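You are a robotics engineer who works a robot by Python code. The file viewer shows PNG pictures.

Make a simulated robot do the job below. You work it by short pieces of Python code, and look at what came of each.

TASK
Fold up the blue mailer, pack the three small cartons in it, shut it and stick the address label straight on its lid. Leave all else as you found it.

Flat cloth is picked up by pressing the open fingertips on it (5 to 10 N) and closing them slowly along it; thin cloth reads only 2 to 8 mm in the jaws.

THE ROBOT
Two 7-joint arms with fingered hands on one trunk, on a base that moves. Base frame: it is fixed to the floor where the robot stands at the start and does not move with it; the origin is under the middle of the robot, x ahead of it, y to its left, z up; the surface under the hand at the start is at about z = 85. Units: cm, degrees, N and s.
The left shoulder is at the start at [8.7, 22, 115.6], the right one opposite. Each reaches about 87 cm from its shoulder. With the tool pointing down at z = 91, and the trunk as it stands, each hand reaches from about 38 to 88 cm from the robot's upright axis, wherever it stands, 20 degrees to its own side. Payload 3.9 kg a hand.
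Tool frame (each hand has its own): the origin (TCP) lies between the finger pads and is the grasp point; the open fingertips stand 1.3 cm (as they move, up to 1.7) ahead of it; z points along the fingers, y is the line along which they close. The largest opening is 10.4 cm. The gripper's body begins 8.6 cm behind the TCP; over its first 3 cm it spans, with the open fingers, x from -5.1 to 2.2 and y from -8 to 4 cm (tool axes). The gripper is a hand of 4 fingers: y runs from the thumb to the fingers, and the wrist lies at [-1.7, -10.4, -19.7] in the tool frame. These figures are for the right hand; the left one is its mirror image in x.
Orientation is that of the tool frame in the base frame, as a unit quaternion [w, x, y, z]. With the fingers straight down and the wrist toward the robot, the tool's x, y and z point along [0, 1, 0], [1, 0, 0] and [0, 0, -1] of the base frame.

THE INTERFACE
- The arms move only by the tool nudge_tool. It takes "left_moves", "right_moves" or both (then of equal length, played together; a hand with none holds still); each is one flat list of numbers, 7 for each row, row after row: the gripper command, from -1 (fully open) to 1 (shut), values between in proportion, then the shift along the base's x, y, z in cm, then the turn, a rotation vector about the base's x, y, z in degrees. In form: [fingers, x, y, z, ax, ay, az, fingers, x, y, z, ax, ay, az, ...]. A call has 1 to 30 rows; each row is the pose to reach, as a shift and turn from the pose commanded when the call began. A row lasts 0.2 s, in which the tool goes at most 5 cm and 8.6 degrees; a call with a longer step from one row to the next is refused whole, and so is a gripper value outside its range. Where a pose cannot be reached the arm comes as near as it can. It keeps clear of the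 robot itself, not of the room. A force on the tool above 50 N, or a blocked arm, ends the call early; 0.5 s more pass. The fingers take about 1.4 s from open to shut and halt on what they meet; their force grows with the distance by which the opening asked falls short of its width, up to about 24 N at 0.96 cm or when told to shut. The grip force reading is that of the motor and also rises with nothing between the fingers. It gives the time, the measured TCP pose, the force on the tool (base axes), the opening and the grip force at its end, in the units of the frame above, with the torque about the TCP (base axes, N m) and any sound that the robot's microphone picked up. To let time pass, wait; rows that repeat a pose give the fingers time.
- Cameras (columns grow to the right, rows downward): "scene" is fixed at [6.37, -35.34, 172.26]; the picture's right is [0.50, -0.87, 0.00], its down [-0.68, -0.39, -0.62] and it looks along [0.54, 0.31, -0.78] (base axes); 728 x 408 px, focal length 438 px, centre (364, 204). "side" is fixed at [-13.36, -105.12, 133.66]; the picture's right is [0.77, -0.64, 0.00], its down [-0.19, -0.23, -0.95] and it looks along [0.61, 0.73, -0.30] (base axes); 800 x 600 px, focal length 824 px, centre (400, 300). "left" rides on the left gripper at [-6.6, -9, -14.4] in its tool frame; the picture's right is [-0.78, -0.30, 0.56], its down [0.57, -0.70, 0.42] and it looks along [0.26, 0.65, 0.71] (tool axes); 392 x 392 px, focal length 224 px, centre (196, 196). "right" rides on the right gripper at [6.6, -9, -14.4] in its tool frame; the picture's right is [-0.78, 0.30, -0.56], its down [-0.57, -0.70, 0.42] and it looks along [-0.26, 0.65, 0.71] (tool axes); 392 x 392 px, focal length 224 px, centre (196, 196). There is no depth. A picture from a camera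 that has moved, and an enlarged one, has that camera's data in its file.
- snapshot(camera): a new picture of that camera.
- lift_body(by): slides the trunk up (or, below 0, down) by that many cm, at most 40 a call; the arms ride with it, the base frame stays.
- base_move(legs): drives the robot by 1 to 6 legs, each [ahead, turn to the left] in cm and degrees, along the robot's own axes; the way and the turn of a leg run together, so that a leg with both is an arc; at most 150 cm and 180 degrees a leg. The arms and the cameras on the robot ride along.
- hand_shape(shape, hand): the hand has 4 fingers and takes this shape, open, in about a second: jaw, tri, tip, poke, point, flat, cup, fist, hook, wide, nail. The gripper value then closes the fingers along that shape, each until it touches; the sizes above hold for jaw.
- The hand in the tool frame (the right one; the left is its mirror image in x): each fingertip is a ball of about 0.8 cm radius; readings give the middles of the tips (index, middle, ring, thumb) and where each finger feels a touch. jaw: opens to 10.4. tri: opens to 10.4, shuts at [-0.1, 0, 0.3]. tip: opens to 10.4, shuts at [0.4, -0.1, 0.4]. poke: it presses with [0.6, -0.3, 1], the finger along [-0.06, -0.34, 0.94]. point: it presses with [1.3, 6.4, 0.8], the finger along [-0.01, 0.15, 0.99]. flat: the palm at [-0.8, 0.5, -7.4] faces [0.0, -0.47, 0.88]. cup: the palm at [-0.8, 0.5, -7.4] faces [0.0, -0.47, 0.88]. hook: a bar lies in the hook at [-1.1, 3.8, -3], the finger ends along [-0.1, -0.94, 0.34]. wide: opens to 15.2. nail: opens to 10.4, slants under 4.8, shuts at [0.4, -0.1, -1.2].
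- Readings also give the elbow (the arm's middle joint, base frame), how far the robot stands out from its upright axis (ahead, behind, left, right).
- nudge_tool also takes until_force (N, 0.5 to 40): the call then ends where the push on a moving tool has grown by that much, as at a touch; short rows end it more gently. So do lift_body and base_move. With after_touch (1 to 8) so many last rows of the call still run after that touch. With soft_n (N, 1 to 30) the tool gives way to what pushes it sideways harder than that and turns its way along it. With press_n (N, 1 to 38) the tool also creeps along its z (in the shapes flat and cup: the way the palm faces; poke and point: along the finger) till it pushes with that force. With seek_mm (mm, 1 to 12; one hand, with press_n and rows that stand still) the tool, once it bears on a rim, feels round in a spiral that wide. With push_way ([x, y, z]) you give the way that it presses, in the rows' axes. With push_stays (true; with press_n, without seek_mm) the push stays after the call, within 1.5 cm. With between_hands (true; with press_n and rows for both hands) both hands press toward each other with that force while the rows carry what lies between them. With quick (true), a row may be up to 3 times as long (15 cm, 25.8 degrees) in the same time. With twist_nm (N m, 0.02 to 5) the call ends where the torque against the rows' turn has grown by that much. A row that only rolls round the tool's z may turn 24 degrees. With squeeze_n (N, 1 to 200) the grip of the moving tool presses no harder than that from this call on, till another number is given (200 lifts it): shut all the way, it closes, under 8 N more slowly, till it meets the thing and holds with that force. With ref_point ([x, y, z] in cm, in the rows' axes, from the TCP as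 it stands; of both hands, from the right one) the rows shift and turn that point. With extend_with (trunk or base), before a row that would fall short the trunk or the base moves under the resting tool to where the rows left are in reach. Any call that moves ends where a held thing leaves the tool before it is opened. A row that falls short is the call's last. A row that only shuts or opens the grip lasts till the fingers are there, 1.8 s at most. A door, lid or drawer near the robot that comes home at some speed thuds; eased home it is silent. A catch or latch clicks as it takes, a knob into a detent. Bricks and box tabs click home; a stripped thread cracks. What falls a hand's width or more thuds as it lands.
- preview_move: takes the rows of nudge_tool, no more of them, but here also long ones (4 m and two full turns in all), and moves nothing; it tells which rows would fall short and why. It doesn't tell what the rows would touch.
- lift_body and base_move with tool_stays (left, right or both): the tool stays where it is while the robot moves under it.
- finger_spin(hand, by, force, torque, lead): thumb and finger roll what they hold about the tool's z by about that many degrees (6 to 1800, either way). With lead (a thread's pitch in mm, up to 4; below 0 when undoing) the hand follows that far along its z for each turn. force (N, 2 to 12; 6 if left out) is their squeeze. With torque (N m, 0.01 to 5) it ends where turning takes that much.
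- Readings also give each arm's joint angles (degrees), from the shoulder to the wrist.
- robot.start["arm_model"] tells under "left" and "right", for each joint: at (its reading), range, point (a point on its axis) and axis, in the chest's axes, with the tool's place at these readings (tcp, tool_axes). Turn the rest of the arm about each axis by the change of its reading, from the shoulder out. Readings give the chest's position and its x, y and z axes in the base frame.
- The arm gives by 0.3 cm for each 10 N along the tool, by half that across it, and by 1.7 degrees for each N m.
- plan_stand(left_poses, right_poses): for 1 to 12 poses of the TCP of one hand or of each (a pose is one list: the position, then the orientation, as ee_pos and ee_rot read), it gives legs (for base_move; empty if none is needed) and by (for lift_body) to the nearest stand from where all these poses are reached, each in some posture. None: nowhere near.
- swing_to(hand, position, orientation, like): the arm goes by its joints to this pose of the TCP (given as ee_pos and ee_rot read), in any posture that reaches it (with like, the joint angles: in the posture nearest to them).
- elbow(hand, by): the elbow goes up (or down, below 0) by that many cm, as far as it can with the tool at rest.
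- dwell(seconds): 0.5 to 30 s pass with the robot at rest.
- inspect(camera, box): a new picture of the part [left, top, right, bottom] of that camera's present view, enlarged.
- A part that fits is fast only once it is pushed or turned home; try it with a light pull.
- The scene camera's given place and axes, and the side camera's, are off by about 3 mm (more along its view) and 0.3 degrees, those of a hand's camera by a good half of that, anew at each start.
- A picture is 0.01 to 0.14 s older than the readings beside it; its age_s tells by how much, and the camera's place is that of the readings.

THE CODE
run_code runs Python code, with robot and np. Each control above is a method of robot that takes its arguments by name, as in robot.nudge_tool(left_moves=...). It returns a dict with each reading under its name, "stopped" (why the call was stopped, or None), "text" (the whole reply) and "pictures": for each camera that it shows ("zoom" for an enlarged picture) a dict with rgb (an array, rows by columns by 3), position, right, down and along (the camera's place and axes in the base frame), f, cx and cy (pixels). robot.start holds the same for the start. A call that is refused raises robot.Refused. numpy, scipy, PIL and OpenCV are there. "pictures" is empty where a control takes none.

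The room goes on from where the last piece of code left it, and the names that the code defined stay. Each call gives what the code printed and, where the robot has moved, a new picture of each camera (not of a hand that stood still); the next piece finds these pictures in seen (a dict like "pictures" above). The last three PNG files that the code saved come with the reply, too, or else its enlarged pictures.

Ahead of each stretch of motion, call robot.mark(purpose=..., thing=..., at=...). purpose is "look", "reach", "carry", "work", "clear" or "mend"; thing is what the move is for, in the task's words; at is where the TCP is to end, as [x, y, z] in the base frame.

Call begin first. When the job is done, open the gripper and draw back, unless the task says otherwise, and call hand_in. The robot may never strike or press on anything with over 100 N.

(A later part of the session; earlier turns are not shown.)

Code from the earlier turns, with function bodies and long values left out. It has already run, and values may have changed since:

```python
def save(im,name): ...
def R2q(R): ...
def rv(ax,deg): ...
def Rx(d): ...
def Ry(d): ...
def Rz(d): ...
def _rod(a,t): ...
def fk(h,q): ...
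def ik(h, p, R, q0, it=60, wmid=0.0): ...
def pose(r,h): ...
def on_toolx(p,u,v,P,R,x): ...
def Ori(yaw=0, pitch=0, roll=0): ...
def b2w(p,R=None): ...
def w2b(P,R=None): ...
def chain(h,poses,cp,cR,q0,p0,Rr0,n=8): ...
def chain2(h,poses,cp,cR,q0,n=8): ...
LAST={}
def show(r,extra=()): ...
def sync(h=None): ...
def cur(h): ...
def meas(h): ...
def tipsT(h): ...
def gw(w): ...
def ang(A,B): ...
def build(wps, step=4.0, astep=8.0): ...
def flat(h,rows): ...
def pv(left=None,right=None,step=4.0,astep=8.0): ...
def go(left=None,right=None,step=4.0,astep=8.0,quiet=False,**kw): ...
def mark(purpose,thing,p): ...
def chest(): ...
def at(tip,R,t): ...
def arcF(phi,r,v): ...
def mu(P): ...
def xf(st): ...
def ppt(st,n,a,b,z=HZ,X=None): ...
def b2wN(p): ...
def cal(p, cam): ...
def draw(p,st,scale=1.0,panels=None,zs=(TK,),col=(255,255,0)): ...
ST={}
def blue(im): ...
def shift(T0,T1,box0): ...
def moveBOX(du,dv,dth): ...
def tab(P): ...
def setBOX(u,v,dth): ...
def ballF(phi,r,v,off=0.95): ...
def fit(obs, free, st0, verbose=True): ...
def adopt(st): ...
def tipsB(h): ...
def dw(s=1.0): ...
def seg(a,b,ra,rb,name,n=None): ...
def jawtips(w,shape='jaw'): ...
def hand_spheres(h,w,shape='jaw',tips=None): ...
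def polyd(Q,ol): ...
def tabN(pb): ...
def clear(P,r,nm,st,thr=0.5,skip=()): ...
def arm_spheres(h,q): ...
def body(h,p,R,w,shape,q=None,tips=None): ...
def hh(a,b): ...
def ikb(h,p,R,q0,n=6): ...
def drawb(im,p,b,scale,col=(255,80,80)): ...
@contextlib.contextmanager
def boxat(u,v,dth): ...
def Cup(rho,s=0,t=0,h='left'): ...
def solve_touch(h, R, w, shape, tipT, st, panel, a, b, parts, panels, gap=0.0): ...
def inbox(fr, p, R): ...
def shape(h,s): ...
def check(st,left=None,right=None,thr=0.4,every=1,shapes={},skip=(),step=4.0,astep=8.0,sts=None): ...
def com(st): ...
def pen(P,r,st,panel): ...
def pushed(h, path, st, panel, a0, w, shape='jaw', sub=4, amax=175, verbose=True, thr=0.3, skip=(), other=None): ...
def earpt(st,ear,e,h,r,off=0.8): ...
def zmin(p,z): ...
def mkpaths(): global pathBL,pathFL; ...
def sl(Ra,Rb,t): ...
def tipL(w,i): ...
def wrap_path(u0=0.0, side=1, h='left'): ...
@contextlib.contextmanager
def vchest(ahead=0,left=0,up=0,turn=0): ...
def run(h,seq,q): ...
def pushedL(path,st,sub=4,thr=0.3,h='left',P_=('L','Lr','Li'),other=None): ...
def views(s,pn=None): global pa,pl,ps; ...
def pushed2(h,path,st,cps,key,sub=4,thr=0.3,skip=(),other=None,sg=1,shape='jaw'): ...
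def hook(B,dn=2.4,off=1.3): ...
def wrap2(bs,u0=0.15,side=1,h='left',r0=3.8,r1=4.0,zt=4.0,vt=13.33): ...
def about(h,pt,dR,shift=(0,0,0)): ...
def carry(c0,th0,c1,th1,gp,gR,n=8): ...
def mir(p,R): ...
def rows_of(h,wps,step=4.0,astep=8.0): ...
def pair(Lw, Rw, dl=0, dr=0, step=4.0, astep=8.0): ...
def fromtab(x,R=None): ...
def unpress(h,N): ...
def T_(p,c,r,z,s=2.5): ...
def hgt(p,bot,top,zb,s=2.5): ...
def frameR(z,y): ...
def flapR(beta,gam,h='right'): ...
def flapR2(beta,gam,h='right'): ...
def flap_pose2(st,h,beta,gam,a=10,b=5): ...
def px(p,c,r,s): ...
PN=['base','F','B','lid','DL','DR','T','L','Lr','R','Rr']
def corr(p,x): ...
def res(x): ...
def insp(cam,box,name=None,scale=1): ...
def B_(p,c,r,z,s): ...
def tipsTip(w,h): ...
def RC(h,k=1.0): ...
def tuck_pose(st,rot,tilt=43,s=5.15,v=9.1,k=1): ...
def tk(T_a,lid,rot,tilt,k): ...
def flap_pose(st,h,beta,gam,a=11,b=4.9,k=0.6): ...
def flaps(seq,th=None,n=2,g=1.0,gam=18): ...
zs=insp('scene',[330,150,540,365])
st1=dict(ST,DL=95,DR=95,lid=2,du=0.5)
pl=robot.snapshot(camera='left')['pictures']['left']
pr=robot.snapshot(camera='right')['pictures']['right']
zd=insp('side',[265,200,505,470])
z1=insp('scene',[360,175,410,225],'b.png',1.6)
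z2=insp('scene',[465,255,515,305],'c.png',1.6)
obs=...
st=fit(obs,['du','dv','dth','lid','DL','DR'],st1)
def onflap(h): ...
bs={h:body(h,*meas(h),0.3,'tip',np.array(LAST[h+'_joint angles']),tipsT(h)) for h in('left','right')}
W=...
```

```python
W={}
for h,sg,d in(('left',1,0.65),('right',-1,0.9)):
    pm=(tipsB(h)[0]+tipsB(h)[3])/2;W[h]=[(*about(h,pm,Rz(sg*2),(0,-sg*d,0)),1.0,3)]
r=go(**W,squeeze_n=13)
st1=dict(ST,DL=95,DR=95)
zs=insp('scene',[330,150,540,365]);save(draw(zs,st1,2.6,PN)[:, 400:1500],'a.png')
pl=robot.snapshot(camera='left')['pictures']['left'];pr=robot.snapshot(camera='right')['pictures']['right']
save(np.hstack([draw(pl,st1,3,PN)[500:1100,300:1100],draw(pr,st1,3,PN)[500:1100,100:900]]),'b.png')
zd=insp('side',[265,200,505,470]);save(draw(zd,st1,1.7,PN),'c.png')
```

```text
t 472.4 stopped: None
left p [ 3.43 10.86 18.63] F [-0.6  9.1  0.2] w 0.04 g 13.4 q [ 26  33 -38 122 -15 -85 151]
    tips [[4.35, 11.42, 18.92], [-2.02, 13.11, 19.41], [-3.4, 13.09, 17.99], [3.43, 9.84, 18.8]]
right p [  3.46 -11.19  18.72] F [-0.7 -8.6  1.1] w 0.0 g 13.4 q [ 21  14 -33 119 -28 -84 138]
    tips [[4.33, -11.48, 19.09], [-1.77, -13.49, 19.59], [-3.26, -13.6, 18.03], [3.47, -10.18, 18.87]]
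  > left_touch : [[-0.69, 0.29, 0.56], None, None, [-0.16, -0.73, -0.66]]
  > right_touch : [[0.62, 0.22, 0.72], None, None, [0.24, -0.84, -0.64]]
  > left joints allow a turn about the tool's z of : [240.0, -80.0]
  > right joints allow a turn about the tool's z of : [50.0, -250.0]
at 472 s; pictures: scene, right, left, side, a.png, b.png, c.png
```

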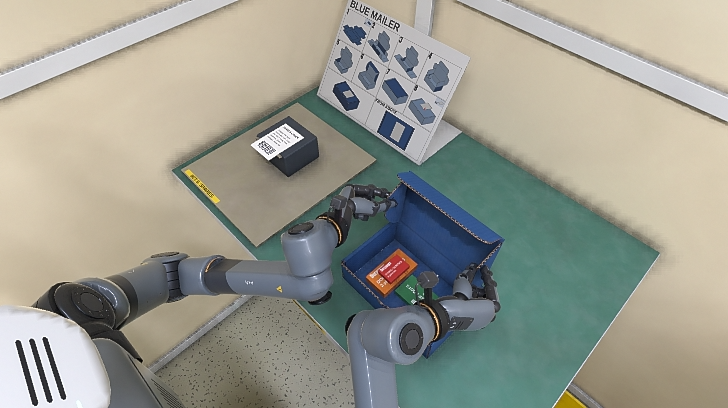

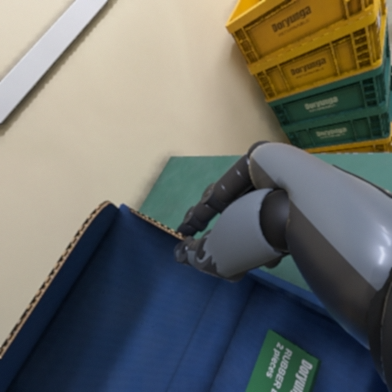

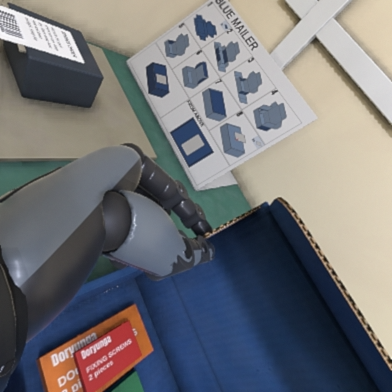

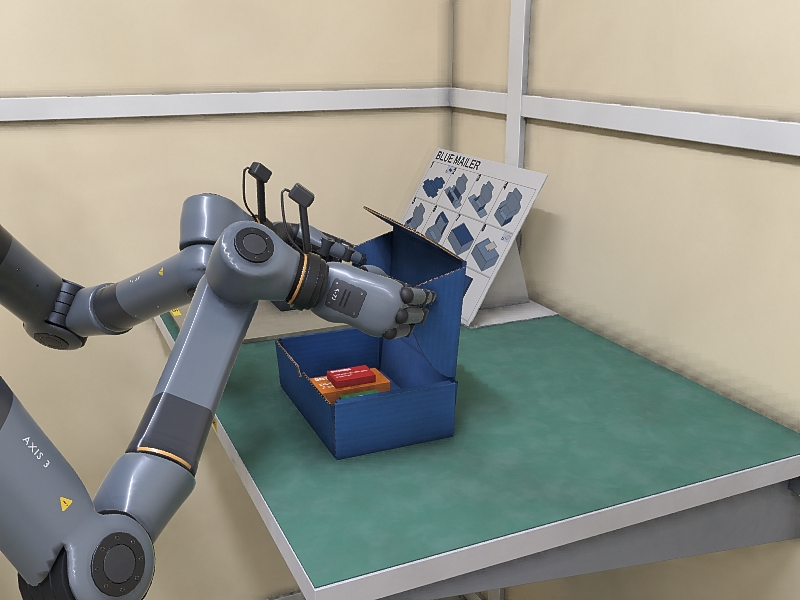

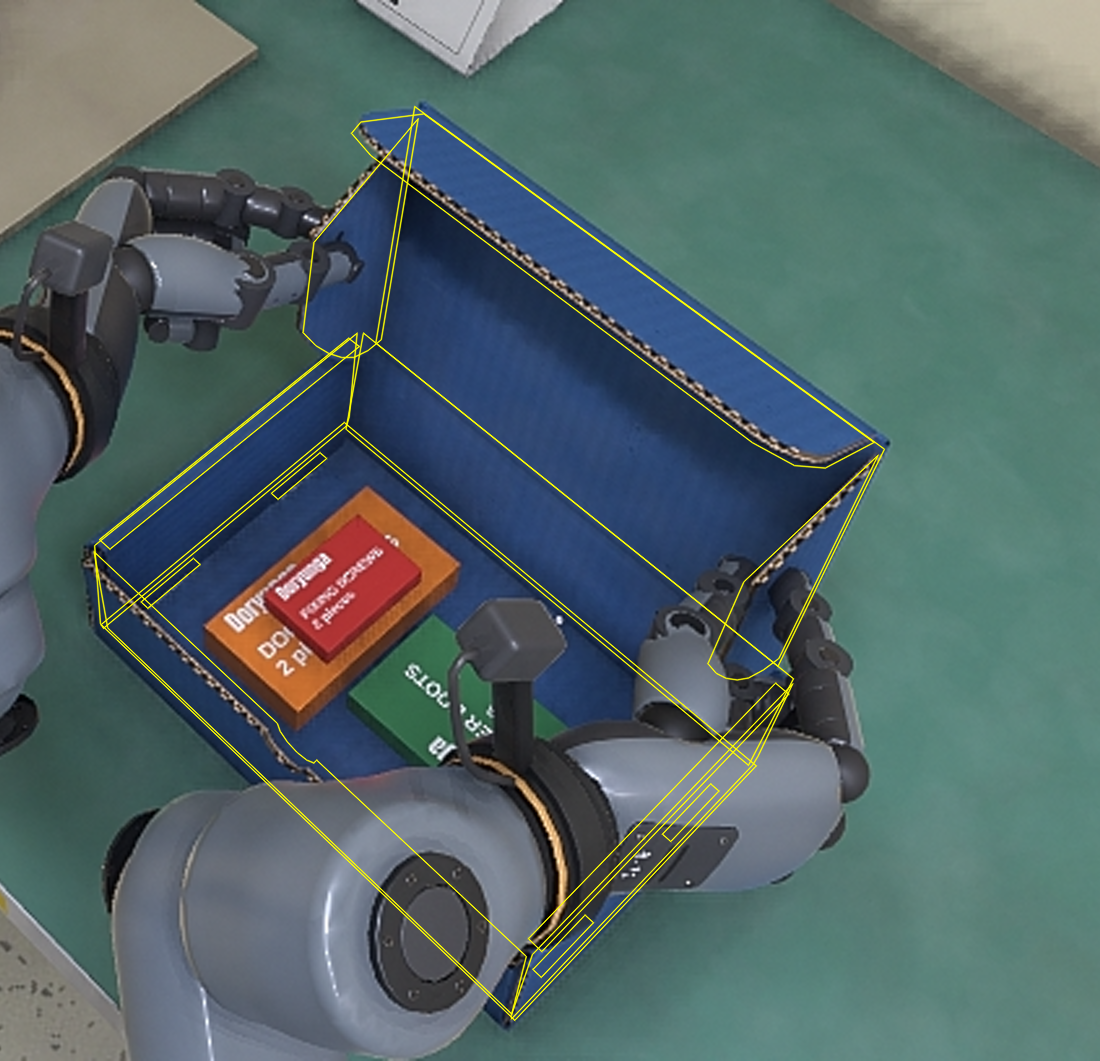

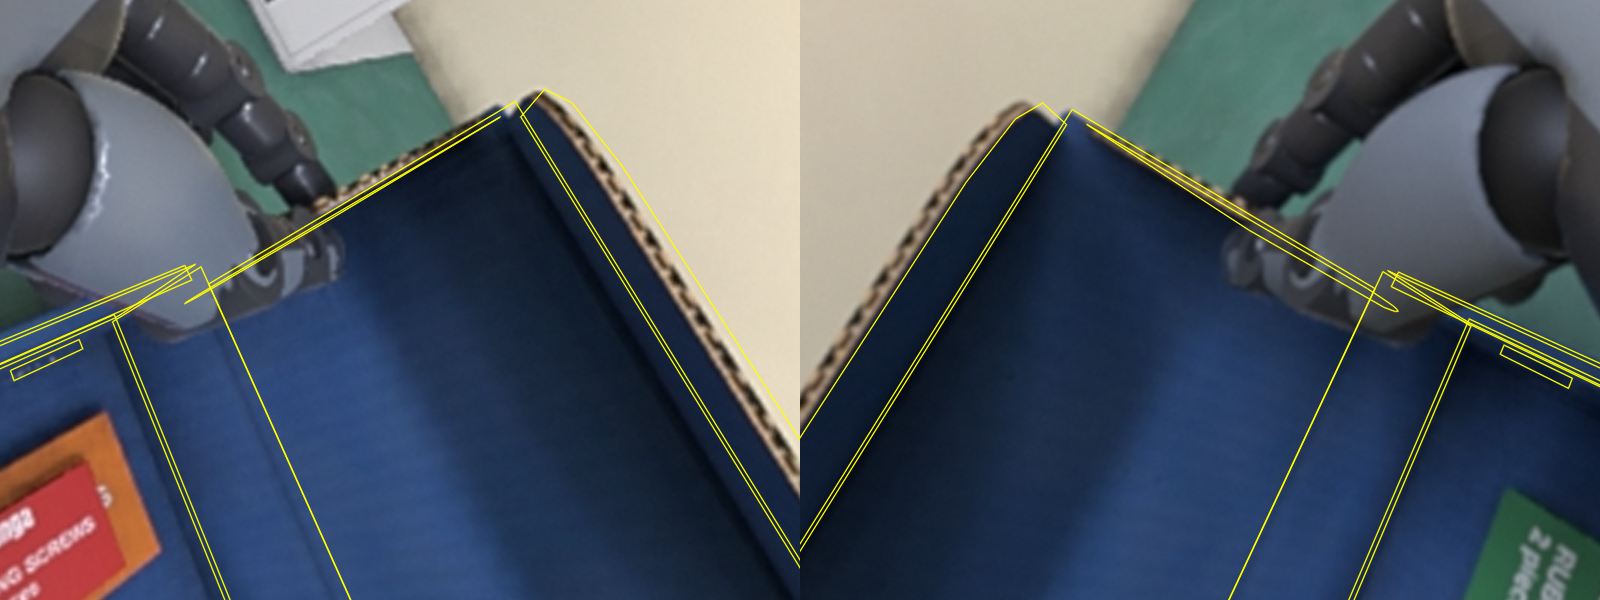

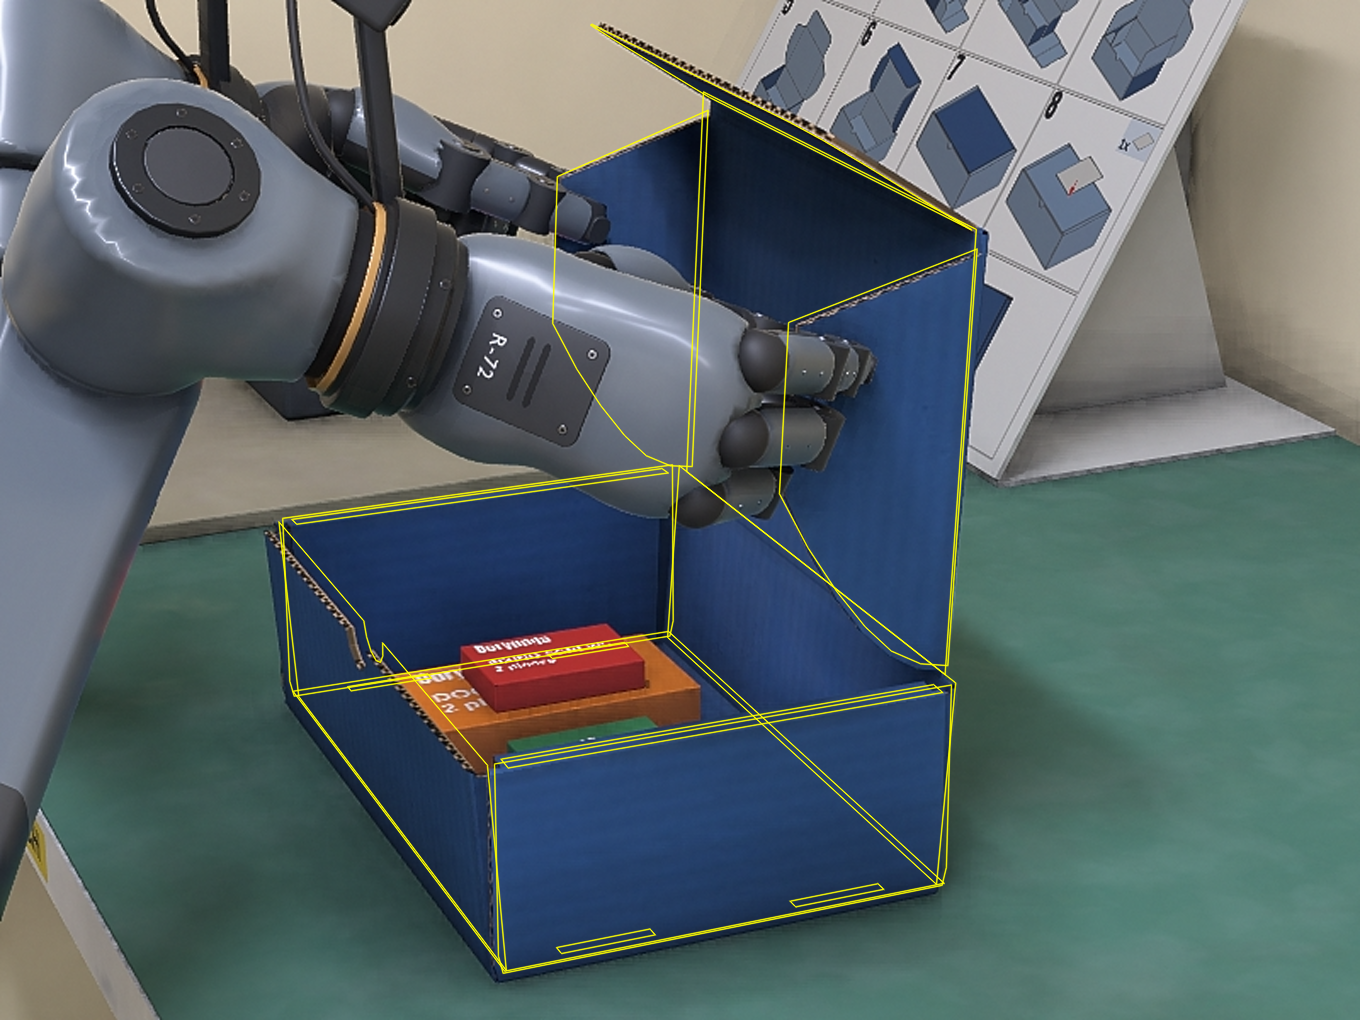

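```python
obs=[(zs,2.6,714,236,'DL',27.95,17.7,0.15),(zs,2.6,1152,584,'DR',27.95,-17.7,0.15),(zs,2.6,486,560,'F',-15.3,12.08,0.15),(zs,2.6,1289,441,'lid',30.85,-11.3,0.0),(zs,2.6,821,102,'lid',30.85,11.3,0.0),(zs,2.6,907,1026,'base',-8.05,-12.5,0.05),(pl,3,616,705,'DL',27.95,17.7,0.15),(pr,3,550,708,'DR',27.95,-17.7,0.15),(zd,1.7,498,981,'base',-8.05,-12.5,0.05),(zd,1.7,941,890,'base',8.05,-12.5,0.05),(zd,1.7,267,532,'F',-15.3,12.08,0.0),(zd,1.7,477,774,'F',-15.3,-12.08,0.0),(zd,1.7,987,230,'lid',30.85,-11.3,0.0)]
st=fit(obs,['du','dv','dth','lid','DL','DR'],st1);adopt(st)
HG=ppt(ST,'lid',15.35,0);print('hinge',HG)
for h in('left','right'): print(h,onflap(h).tolist())
def lidturn(h,d,frac=0.0,dv=0,dz=0):
    pm=(tipsB(h)[0]+tipsB(h)[3])/2;q=HG+Ry(-d)@(pm-HG);return about(h,pm,Ry(-d*frac),q-pm+[0,dv,dz])
fr=0.15
W={h:[(*lidturn(h,d,fr),1.0,1) for d in np.arange(4,49,4)] for h in('left','right')}
r=pv(**W)
q={h:np.array(LAST[h+'_joint angles']) for h in W}
for i in(5,9,11):
    st=dict(ST,lid=ST['lid']+4*(i+1));bs={}
    for h in W:
        p,R=W[h][i][:2];p=p+meas(h)[0]-cur(h)[0];q[h],ep,er=ikb(h,p,R,q[h]);bs[h]=body(h,p,R,0.3,'tip',q[h],tipsT(h))
        print(round(st['lid']),h,p.round(1),q[h].round(),{k_:v for k_,v in clear(*bs[h],st,1.3).items() if k_[0] not in('index3','thumb3','index2','thumb2') or k_[1] not in('DL','DR')})
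    print(hh(bs['left'],bs['right']))
```

```text
{'du': -0.22, 'dv': 0.05, 'dth': 0.23, 'lid': 0.23, 'DL': 94.44, 'DR': 92.52} res [0.2  0.1  0.1  0.02 0.08 0.25 0.39 0.14 0.02 0.08 0.31 0.22 0.05]
box in table frame [-1.98  4.67] -0.7 robot in box frame [-58.3  -2.3  29.7]
hinge [8.47193726 0.         7.53157039]
left [[11.11, 4.59, -0.41], [10.93, 5.62, 1.09]]
right [[11.27, 4.72, -0.45], [10.99, 5.61, 0.81]]
12 rows: every row is in reach
24 left [-0.5 10.8 15.9] [  9.  21. -35. 126. -31. -74. 142.] {}
24 right [ -0.6 -11.3  15.9] [  6.   9. -34. 124. -40. -73. 135.] {}
(3.9, 'fore', 'fore')
40 left [-2.5 10.8 13.2] [ -3.  12. -33. 125. -42. -63. 139.] {}
40 right [ -2.7 -11.3  13.2] [ -4.   5. -35. 123. -48. -63. 137.] {}
(3.8, 'fore', 'fore')
48 left [-3.3 10.8 11.6] [ -9.   6. -32. 124. -47. -55. 137.] {('ring3', 'F'): 1.2, ('ring3', 'FL'): 0.7, ('ring2', 'FL'): 0.7, ('ring3', 'L'): 0.4, ('ring2', 'L'): 0.4, ('ring3', 'Lr'): 0.3, ('ring2', 'Lr'): 0.3, ('ring3', 'Li'): 0.6, ('ring2', 'Li'): 0.6}
48 right [ -3.4 -11.3  11.7] [ -9.   3. -35. 122. -53. -56. 138.] {('ring3', 'FR'): 0.9, ('ring2', 'FR'): 0.9, ('ring3', 'R'): 0.6, ('ring2', 'R'): 0.6, ('ring3', 'Rr'): 0.5, ('ring2', 'Rr'): 0.5, ('ring3', 'Ri'): 0.9, ('ring2', 'Ri'): 0.9}
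(3.7, 'fore', 'fore')
at 472 s; pictures: scene, side
```

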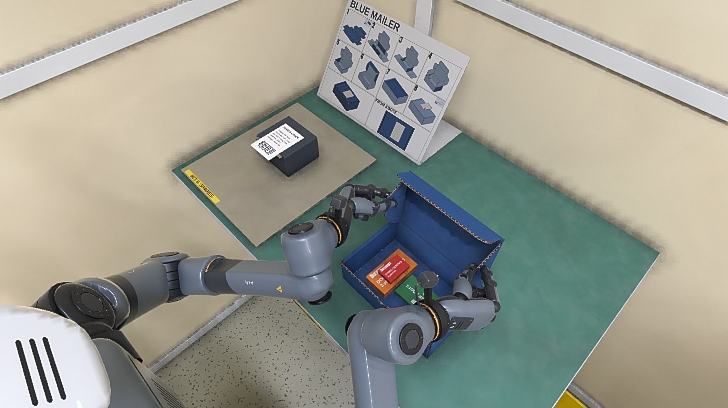

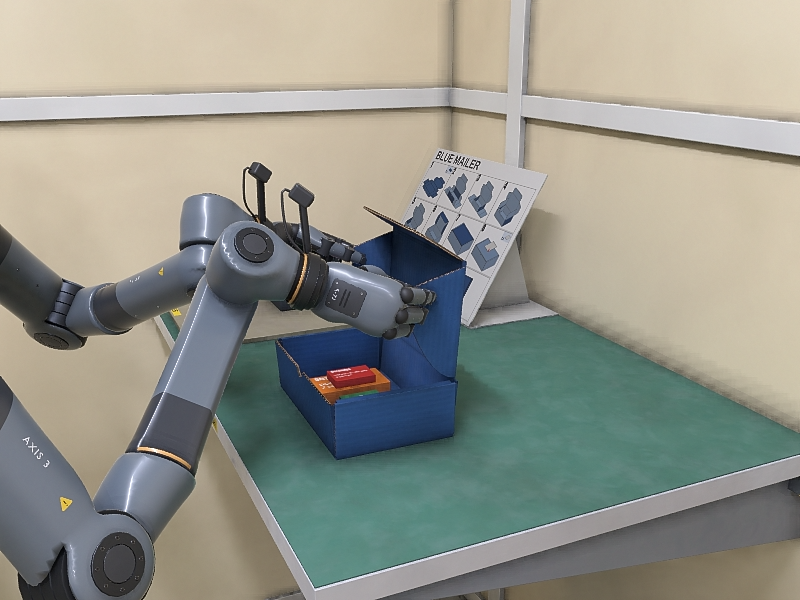

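```python
Wall={h:[(*lidturn(h,d,0.15),1.0,1) for d in np.arange(3,46,3)] for h in('left','right')}
mark('work','lid of the blue mailer',Wall['right'][-1][0])
r=go(**{h:Wall[h][:10] for h in Wall},until_force=16)
st1=dict(ST,lid=29)
zs=insp('scene',[330,150,540,365]);save(draw(zs,st1,2.6,PN)[:, 400:1500],'a.png')
zd=insp('side',[265,200,505,470]);save(draw(zd,st1,1.7,PN),'c.png')
```

```text
t 475.4 stopped: None
left p [-1.35 10.84 15.29] F [-1.3  7.3  3. ] w 0.04 g 13.0 q [ 11  30 -40 127 -32 -77 152]
    tips [[-0.46, 11.38, 15.66], [-6.83, 13.15, 15.58], [-8.08, 13.13, 14.05], [-1.5, 9.88, 15.36]]
right p [ -1.72 -10.94  15.43] F [-0.9 -7.4  5. ] w 0.0 g 12.8 q [  9  18 -40 124 -40 -76 146]
    tips [[-0.87, -11.27, 15.89], [-7.0, -13.24, 15.81], [-8.34, -13.35, 14.12], [-1.76, -9.93, 15.54]]
  > left_touch : [[-0.66, 0.5, 0.61], None, None, [-0.13, -0.64, -0.61]]
  > right_touch : [[0.71, 0.27, 0.67], None, None, [0.04, -0.78, -0.54]]
  > left joints allow a turn about the tool's z of : [190.0, -80.0]
  > right joints allow a turn about the tool's z of : [50.0, -250.0]
at 475 s; pictures: scene, right, left, side, a.png, c.png
```

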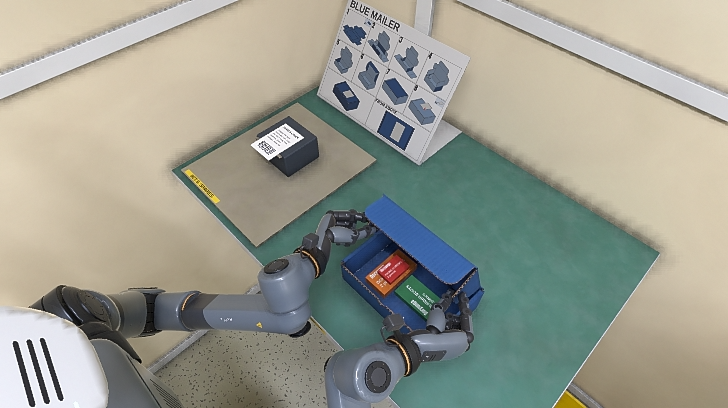

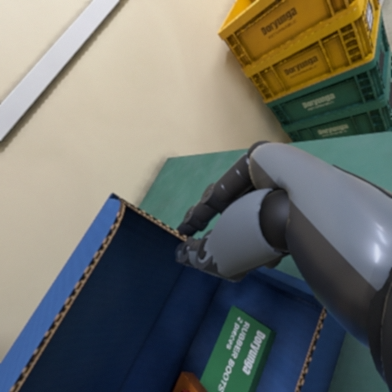

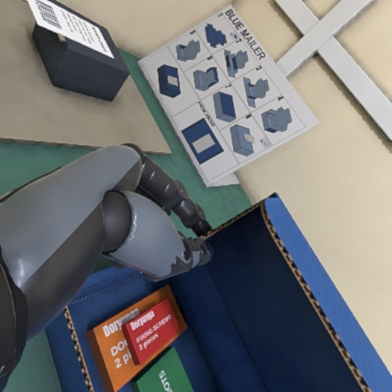

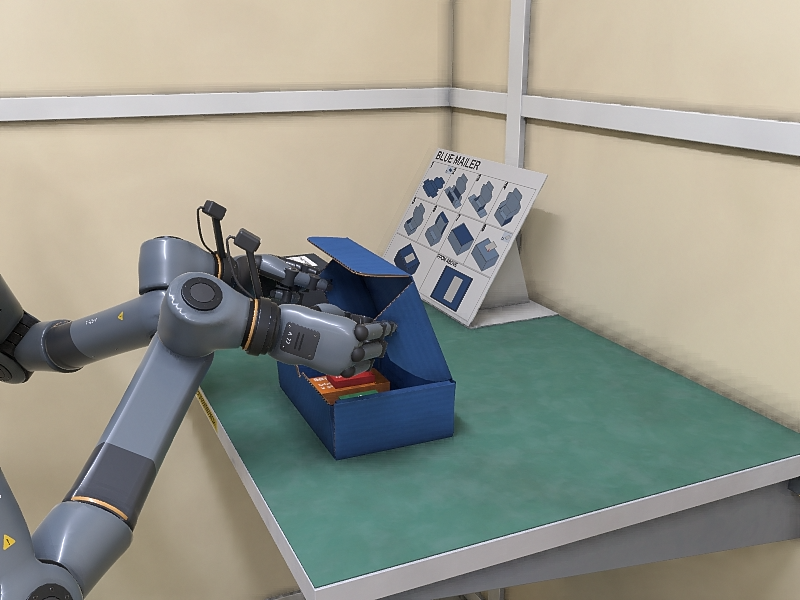

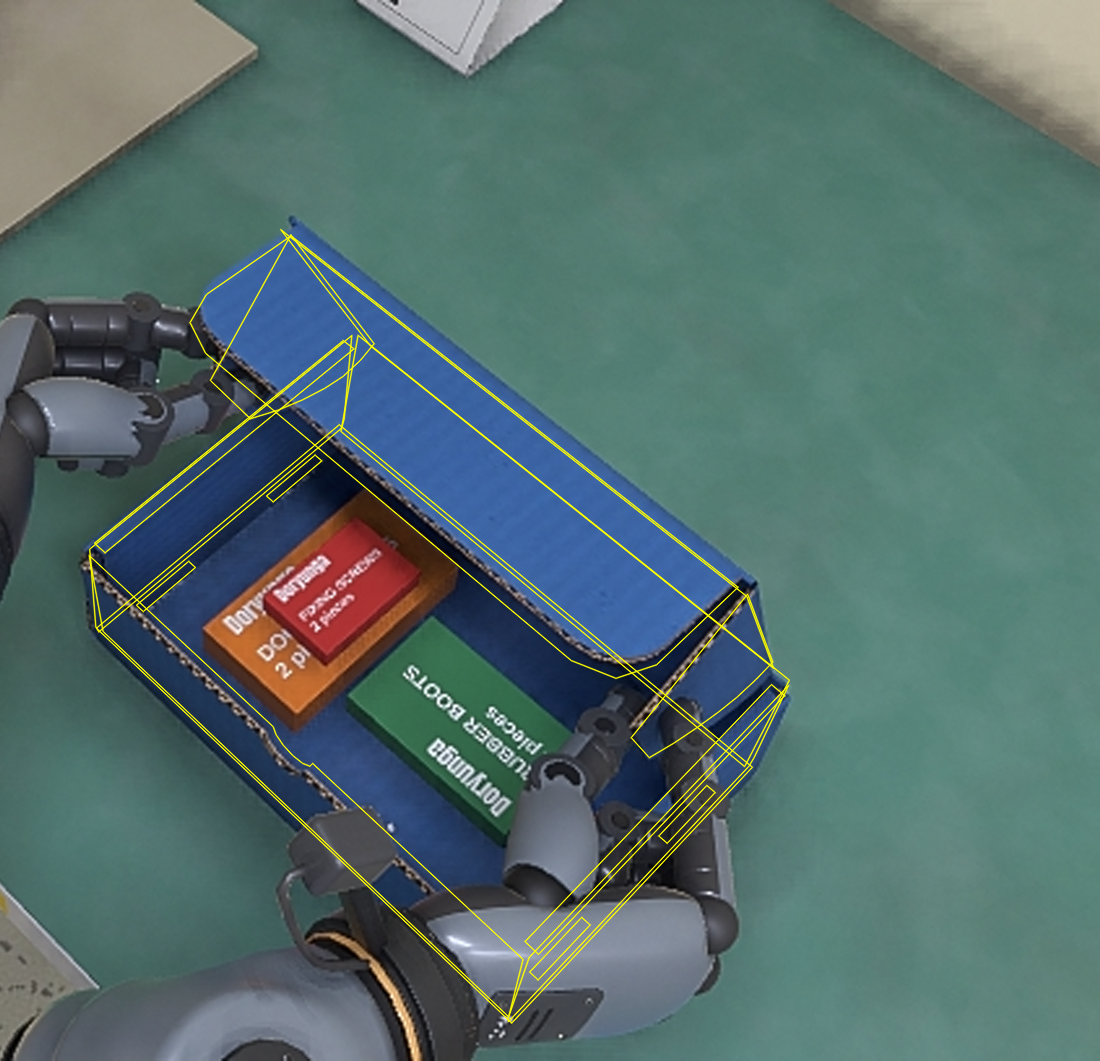

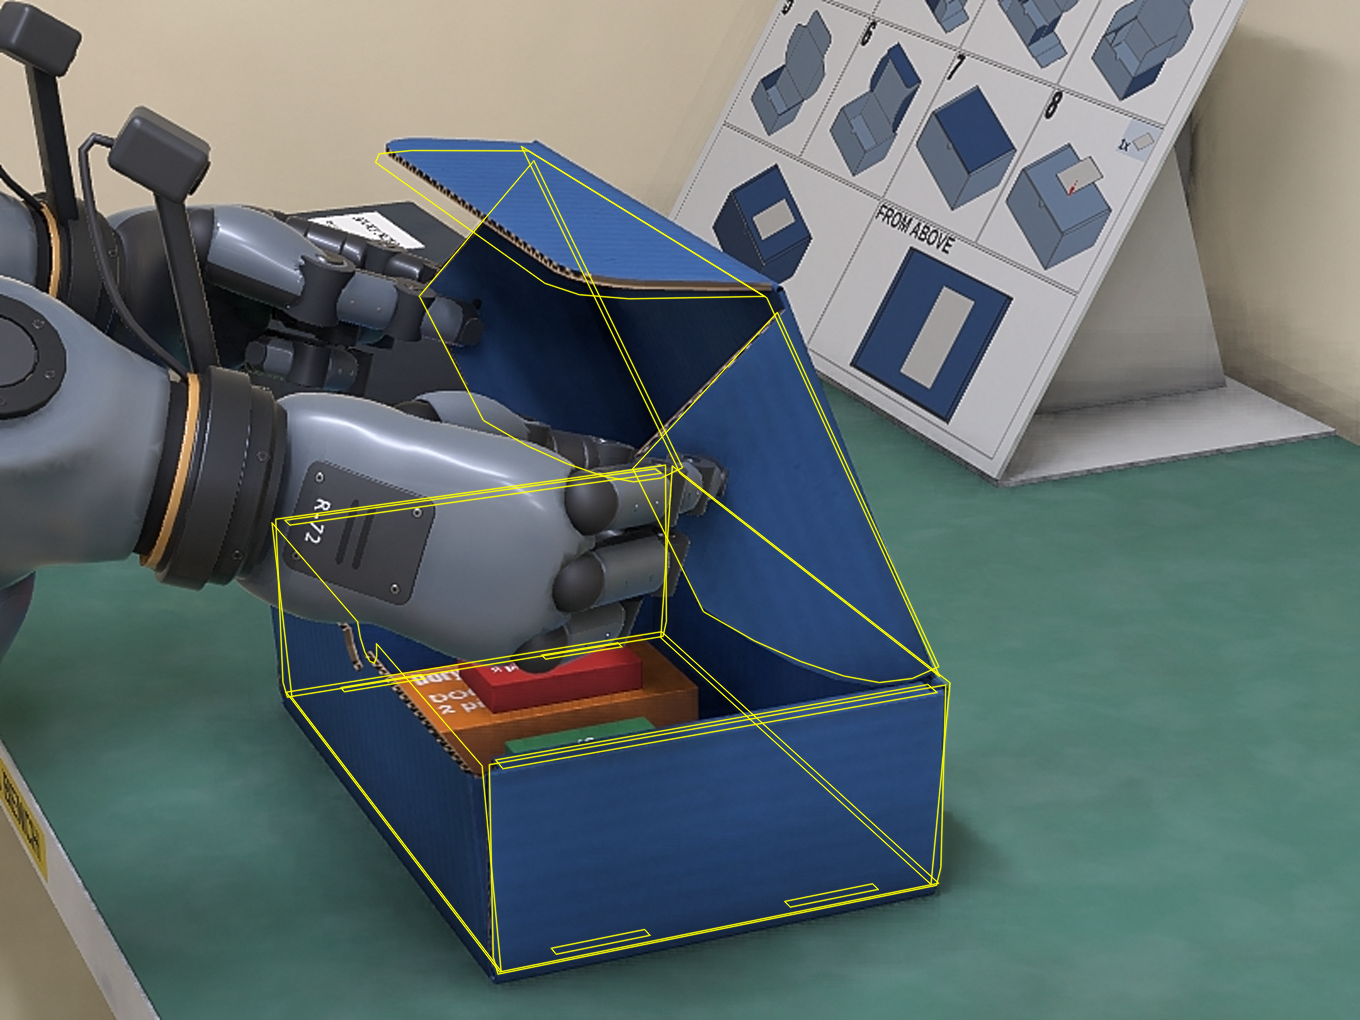

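```python
r=go(**{h:Wall[h][10:] for h in Wall},until_force=9)
st1=dict(ST,lid=43,du=-0.15,dv=-0.15,dth=0.3)
zs=insp('scene',[330,150,540,365]);save(draw(zs,st1,2.6,PN)[:, 400:1500],'a.png')
zd=insp('side',[265,200,505,470]);save(draw(zd,st1,1.7,PN),'c.png')
pl=robot.snapshot(camera='left')['pictures']['left'];pr=robot.snapshot(camera='right')['pictures']['right']
save(np.hstack([draw(pl,st1,3,PN)[450:1176,100:1000],draw(pr,st1,3,PN)[450:1176,176:1076]]),'b.png')
```

```text
t 477.2 stopped: None
left p [-3.18 10.77 12.59] F [-1.6  6.5  3. ] w 0.11 g 13.3 q [  3  26 -40 126 -41 -69 154]
    tips [[-2.3, 11.31, 13.0], [-8.65, 13.09, 12.7], [-9.84, 13.09, 11.12], [-3.29, 9.78, 12.64]]
right p [ -3.31 -11.    12.71] F [-3.1 -6.8  4.8] w 0.0 g 13.1 q [  3  21 -42 124 -46 -71 153]
    tips [[-2.48, -11.32, 13.2], [-8.59, -13.33, 12.91], [-9.87, -13.44, 11.17], [-3.36, -9.98, 12.81]]
  > left_touch : [[-0.71, 0.33, 0.56], None, None, [-0.04, -0.85, -0.69]]
  > right_touch : [[0.72, 0.36, 0.67], None, None, [0.05, -0.8, -0.47]]
  > left joints allow a turn about the tool's z of : [250.0, -70.0]
  > right joints allow a turn about the tool's z of : [60.0, -320.0]
at 477 s; pictures: scene, right, left, side, a.png, c.png, b.png
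```

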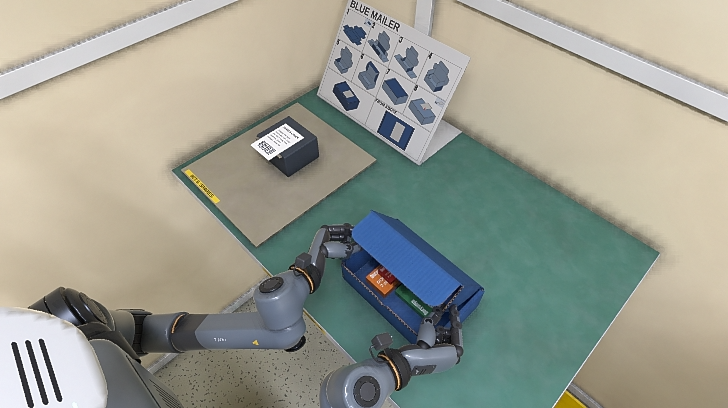

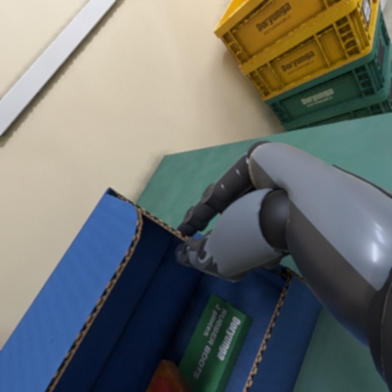

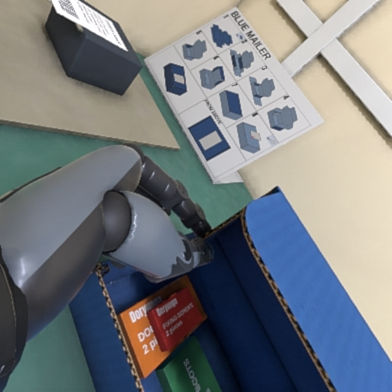

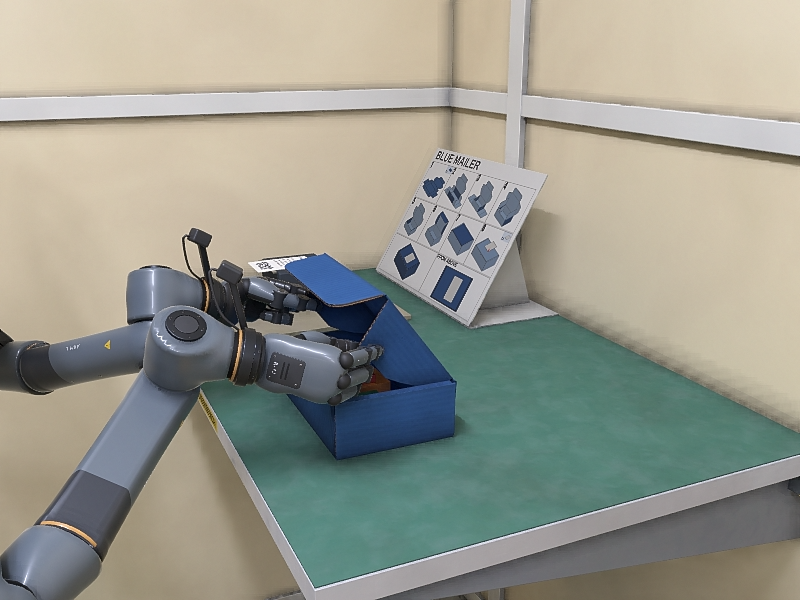

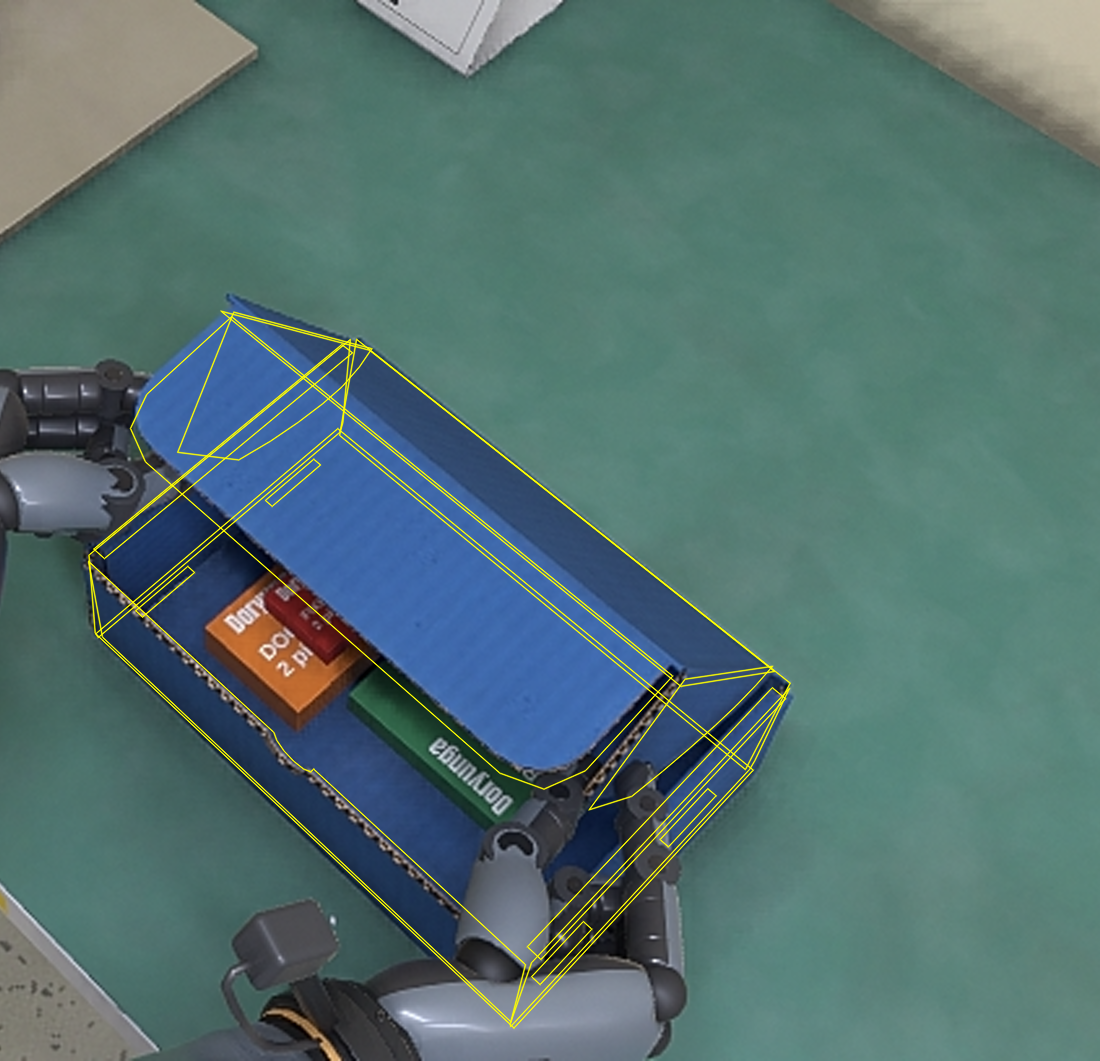

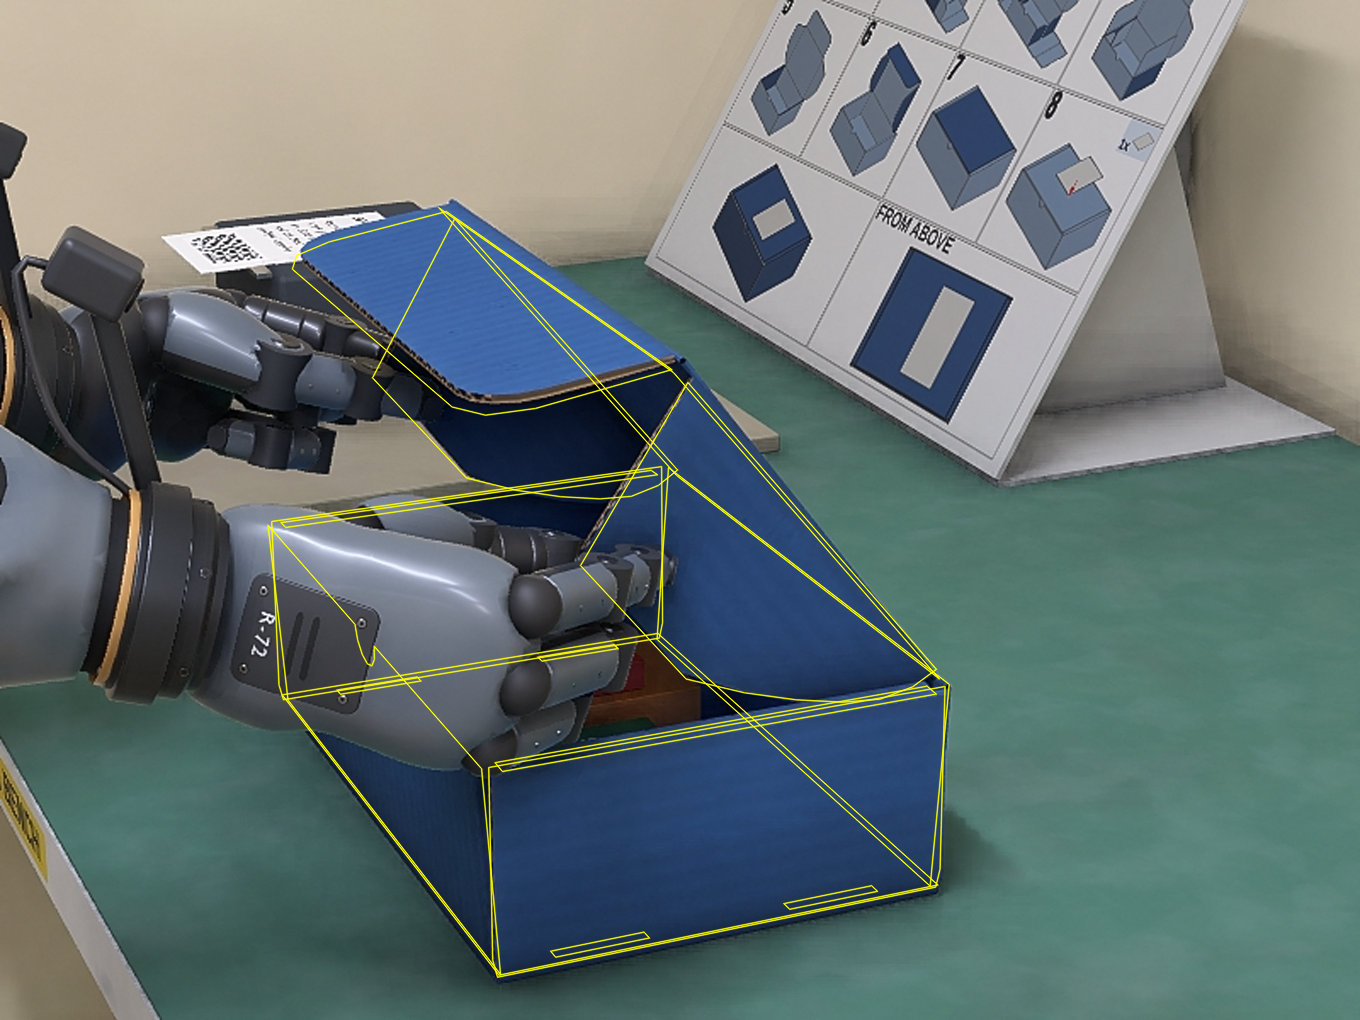

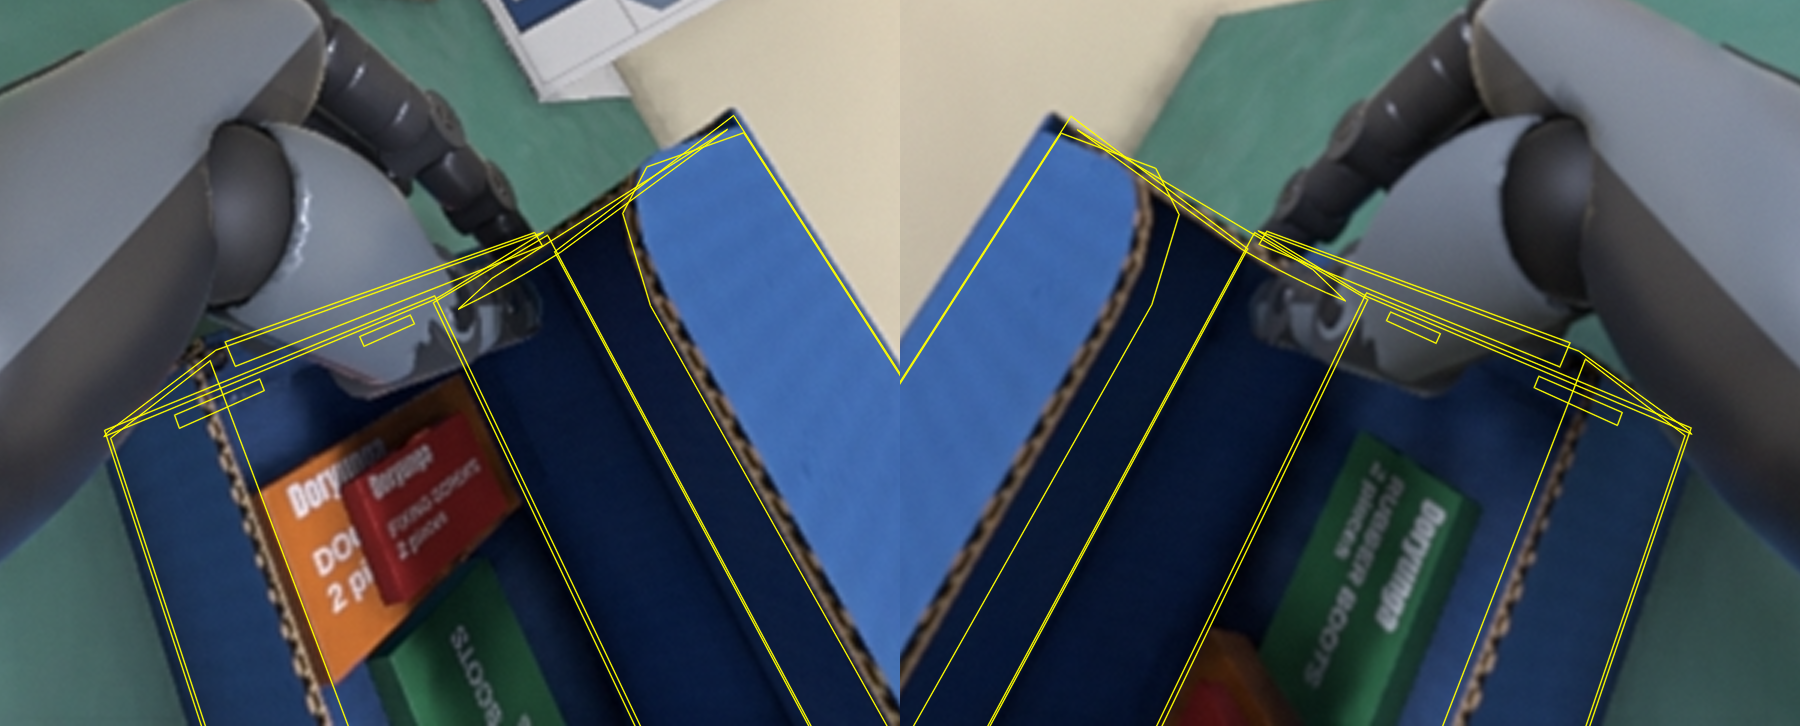

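```python
obs=[(zs,2.6,486,562,'F',-15.3,12.08,0.15),(zs,2.6,1083,670,'lid',30.85,-11.3,0.0),(zs,2.6,629,294,'lid',30.85,11.3,0.0),(zs,2.6,912,1029,'base',-8.05,-12.5,0.05),(zs,2.6,988,795,'DR',27.95,-17.7,0.15),(zs,2.6,905,757,'T',37.55,-8.8,0.0),(zd,1.7,498,981,'base',-8.05,-12.5,0.05),(zd,1.7,938,892,'base',8.05,-12.5,0.05),(zd,1.7,685,358,'lid',30.85,-11.3,0.0),(zd,1.7,451,202,'lid',30.85,11.3,0.0),(zd,1.7,456,393,'T',37.55,-8.8,0.15),(zd,1.7,580,562,'DR',27.95,-17.7,0.15),(pl,3,833,560,'lid',30.85,11.3,0.0),(pr,3,328,564,'lid',30.85,-11.3,0.0),(pl,3,652,690,'DL',27.95,17.7,0.15)]
st=fit(obs,['du','dv','dth','lid','DL','DR','T'],st1);adopt(st);HG=ppt(ST,'lid',15.35,0)
for h in('left','right'): print(h,onflap(h).tolist())
q={h:np.array(LAST[h+'_joint angles']) for h in W}
for d,fr,dv in((0,0,0),(6,-0.6,0),(6,-0.6,0.6)):
    st=dict(ST,lid=ST['lid']+d);bs={}
    for h,sg in(('left',1),('right',-1)):
        p,R=lidturn(h,d,fr,sg*dv);p=p+meas(h)[0]-cur(h)[0];q[h],ep,er=ikb(h,p,R,q[h]);bs[h]=body(h,p,R,0.3,'tip',q[h],tipsT(h))
        print(round(st['lid']),h,p.round(1),q[h].round(),{k_:v for k_,v in clear(*bs[h],st,1.5).items() if k_[1] not in('DL','DR')})
    print(hh(bs['left'],bs['right']))
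```

```text
{'du': -0.02, 'dv': 0.02, 'dth': 0.07, 'lid': 42.24, 'DL': 91.17, 'DR': 95.08, 'T': 59.28} res [0.16 0.14 0.08 0.02 0.15 0.15 0.02 0.16 0.05 0.18 0.03 0.19 0.4  0.04 1.57]
box in table frame [-2.    4.68] -0.6 robot in box frame [-58.6  -2.2  29.8]
left [[10.93, 5.05, -0.1], [11.26, 6.08, 1.41]]
right [[11.22, 5.07, -0.49], [11.46, 6.12, 0.77]]
42 left [-3.1 10.8 12.6] [ -4.  14. -34. 125. -44. -62. 142.] {('ring3', 'L'): 1.4, ('ring2', 'L'): 1.3, ('ring3', 'Lr'): 1.2, ('ring2', 'Lr'): 1.2, ('ring3', 'Li'): 1.4, ('ring2', 'Li'): 1.4}
42 right [ -3.3 -11.   12.7] [ -3.  11. -38. 123. -49. -64. 143.] {('ring3', 'Rr'): 1.4, ('ring2', 'Rr'): 1.4}
(4.2, 'fore', 'fore')
48 left [-3.7 10.8 11.4] [ -7.   7. -33. 126. -43. -61. 134.] {('ring3', 'F'): 0.9, ('ring2', 'F'): 0.9, ('ring3', 'FL'): 0.7, ('ring2', 'FL'): 0.7, ('ring3', 'L'): 0.4, ('ring2', 'L'): 0.4, ('ring3', 'Lr'): 0.3, ('ring2', 'Lr'): 0.3, ('ring3', 'Li'): 0.5, ('ring2', 'Li'): 0.5}
48 right [ -3.9 -11.   11.5] [ -6.   5. -36. 124. -48. -63. 136.] {('ring3', 'F'): 1.0, ('ring2', 'F'): 1.0, ('ring3', 'FR'): 0.9, ('ring2', 'FR'): 0.9, ('ring3', 'R'): 0.5, ('ring2', 'R'): 0.5, ('ring3', 'Rr'): 0.4, ('ring2', 'Rr'): 0.4, ('ring3', 'Ri'): 0.8, ('ring2', 'Ri'): 0.8}
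(3.1, 'fore', 'fore')
48 left [-3.7 11.4 11.4] [ -8.   5. -31. 126. -43. -59. 131.] {('ring3', 'F'): 1.2, ('ring2', 'F'): 1.2, ('ring3', 'FL'): 0.9, ('ring2', 'FL'): 0.9, ('ring3', 'L'): 0.5, ('ring2', 'L'): 0.5, ('ring3', 'Lr'): 0.5, ('ring2', 'Lr'): 0.5, ('ring3', 'Li'): 0.9, ('ring2', 'Li'): 0.9}
48 right [ -3.9 -11.6  11.5] [ -8.   3. -35. 124. -48. -62. 134.] {('ring3', 'F'): 1.3, ('ring2', 'F'): 1.3, ('ring3', 'FR'): 1.2, ('ring2', 'FR'): 1.2, ('ring3', 'R'): 0.8, ('ring2', 'R'): 0.8, ('ring3', 'Rr'): 0.8, ('ring2', 'Rr'): 0.8, ('ring3', 'Ri'): 1.3, ('ring2', 'Ri'): 1.3}
(3.9, 'fore', 'fore')
at 477 s; pictures: none, as the robot has not moved
```

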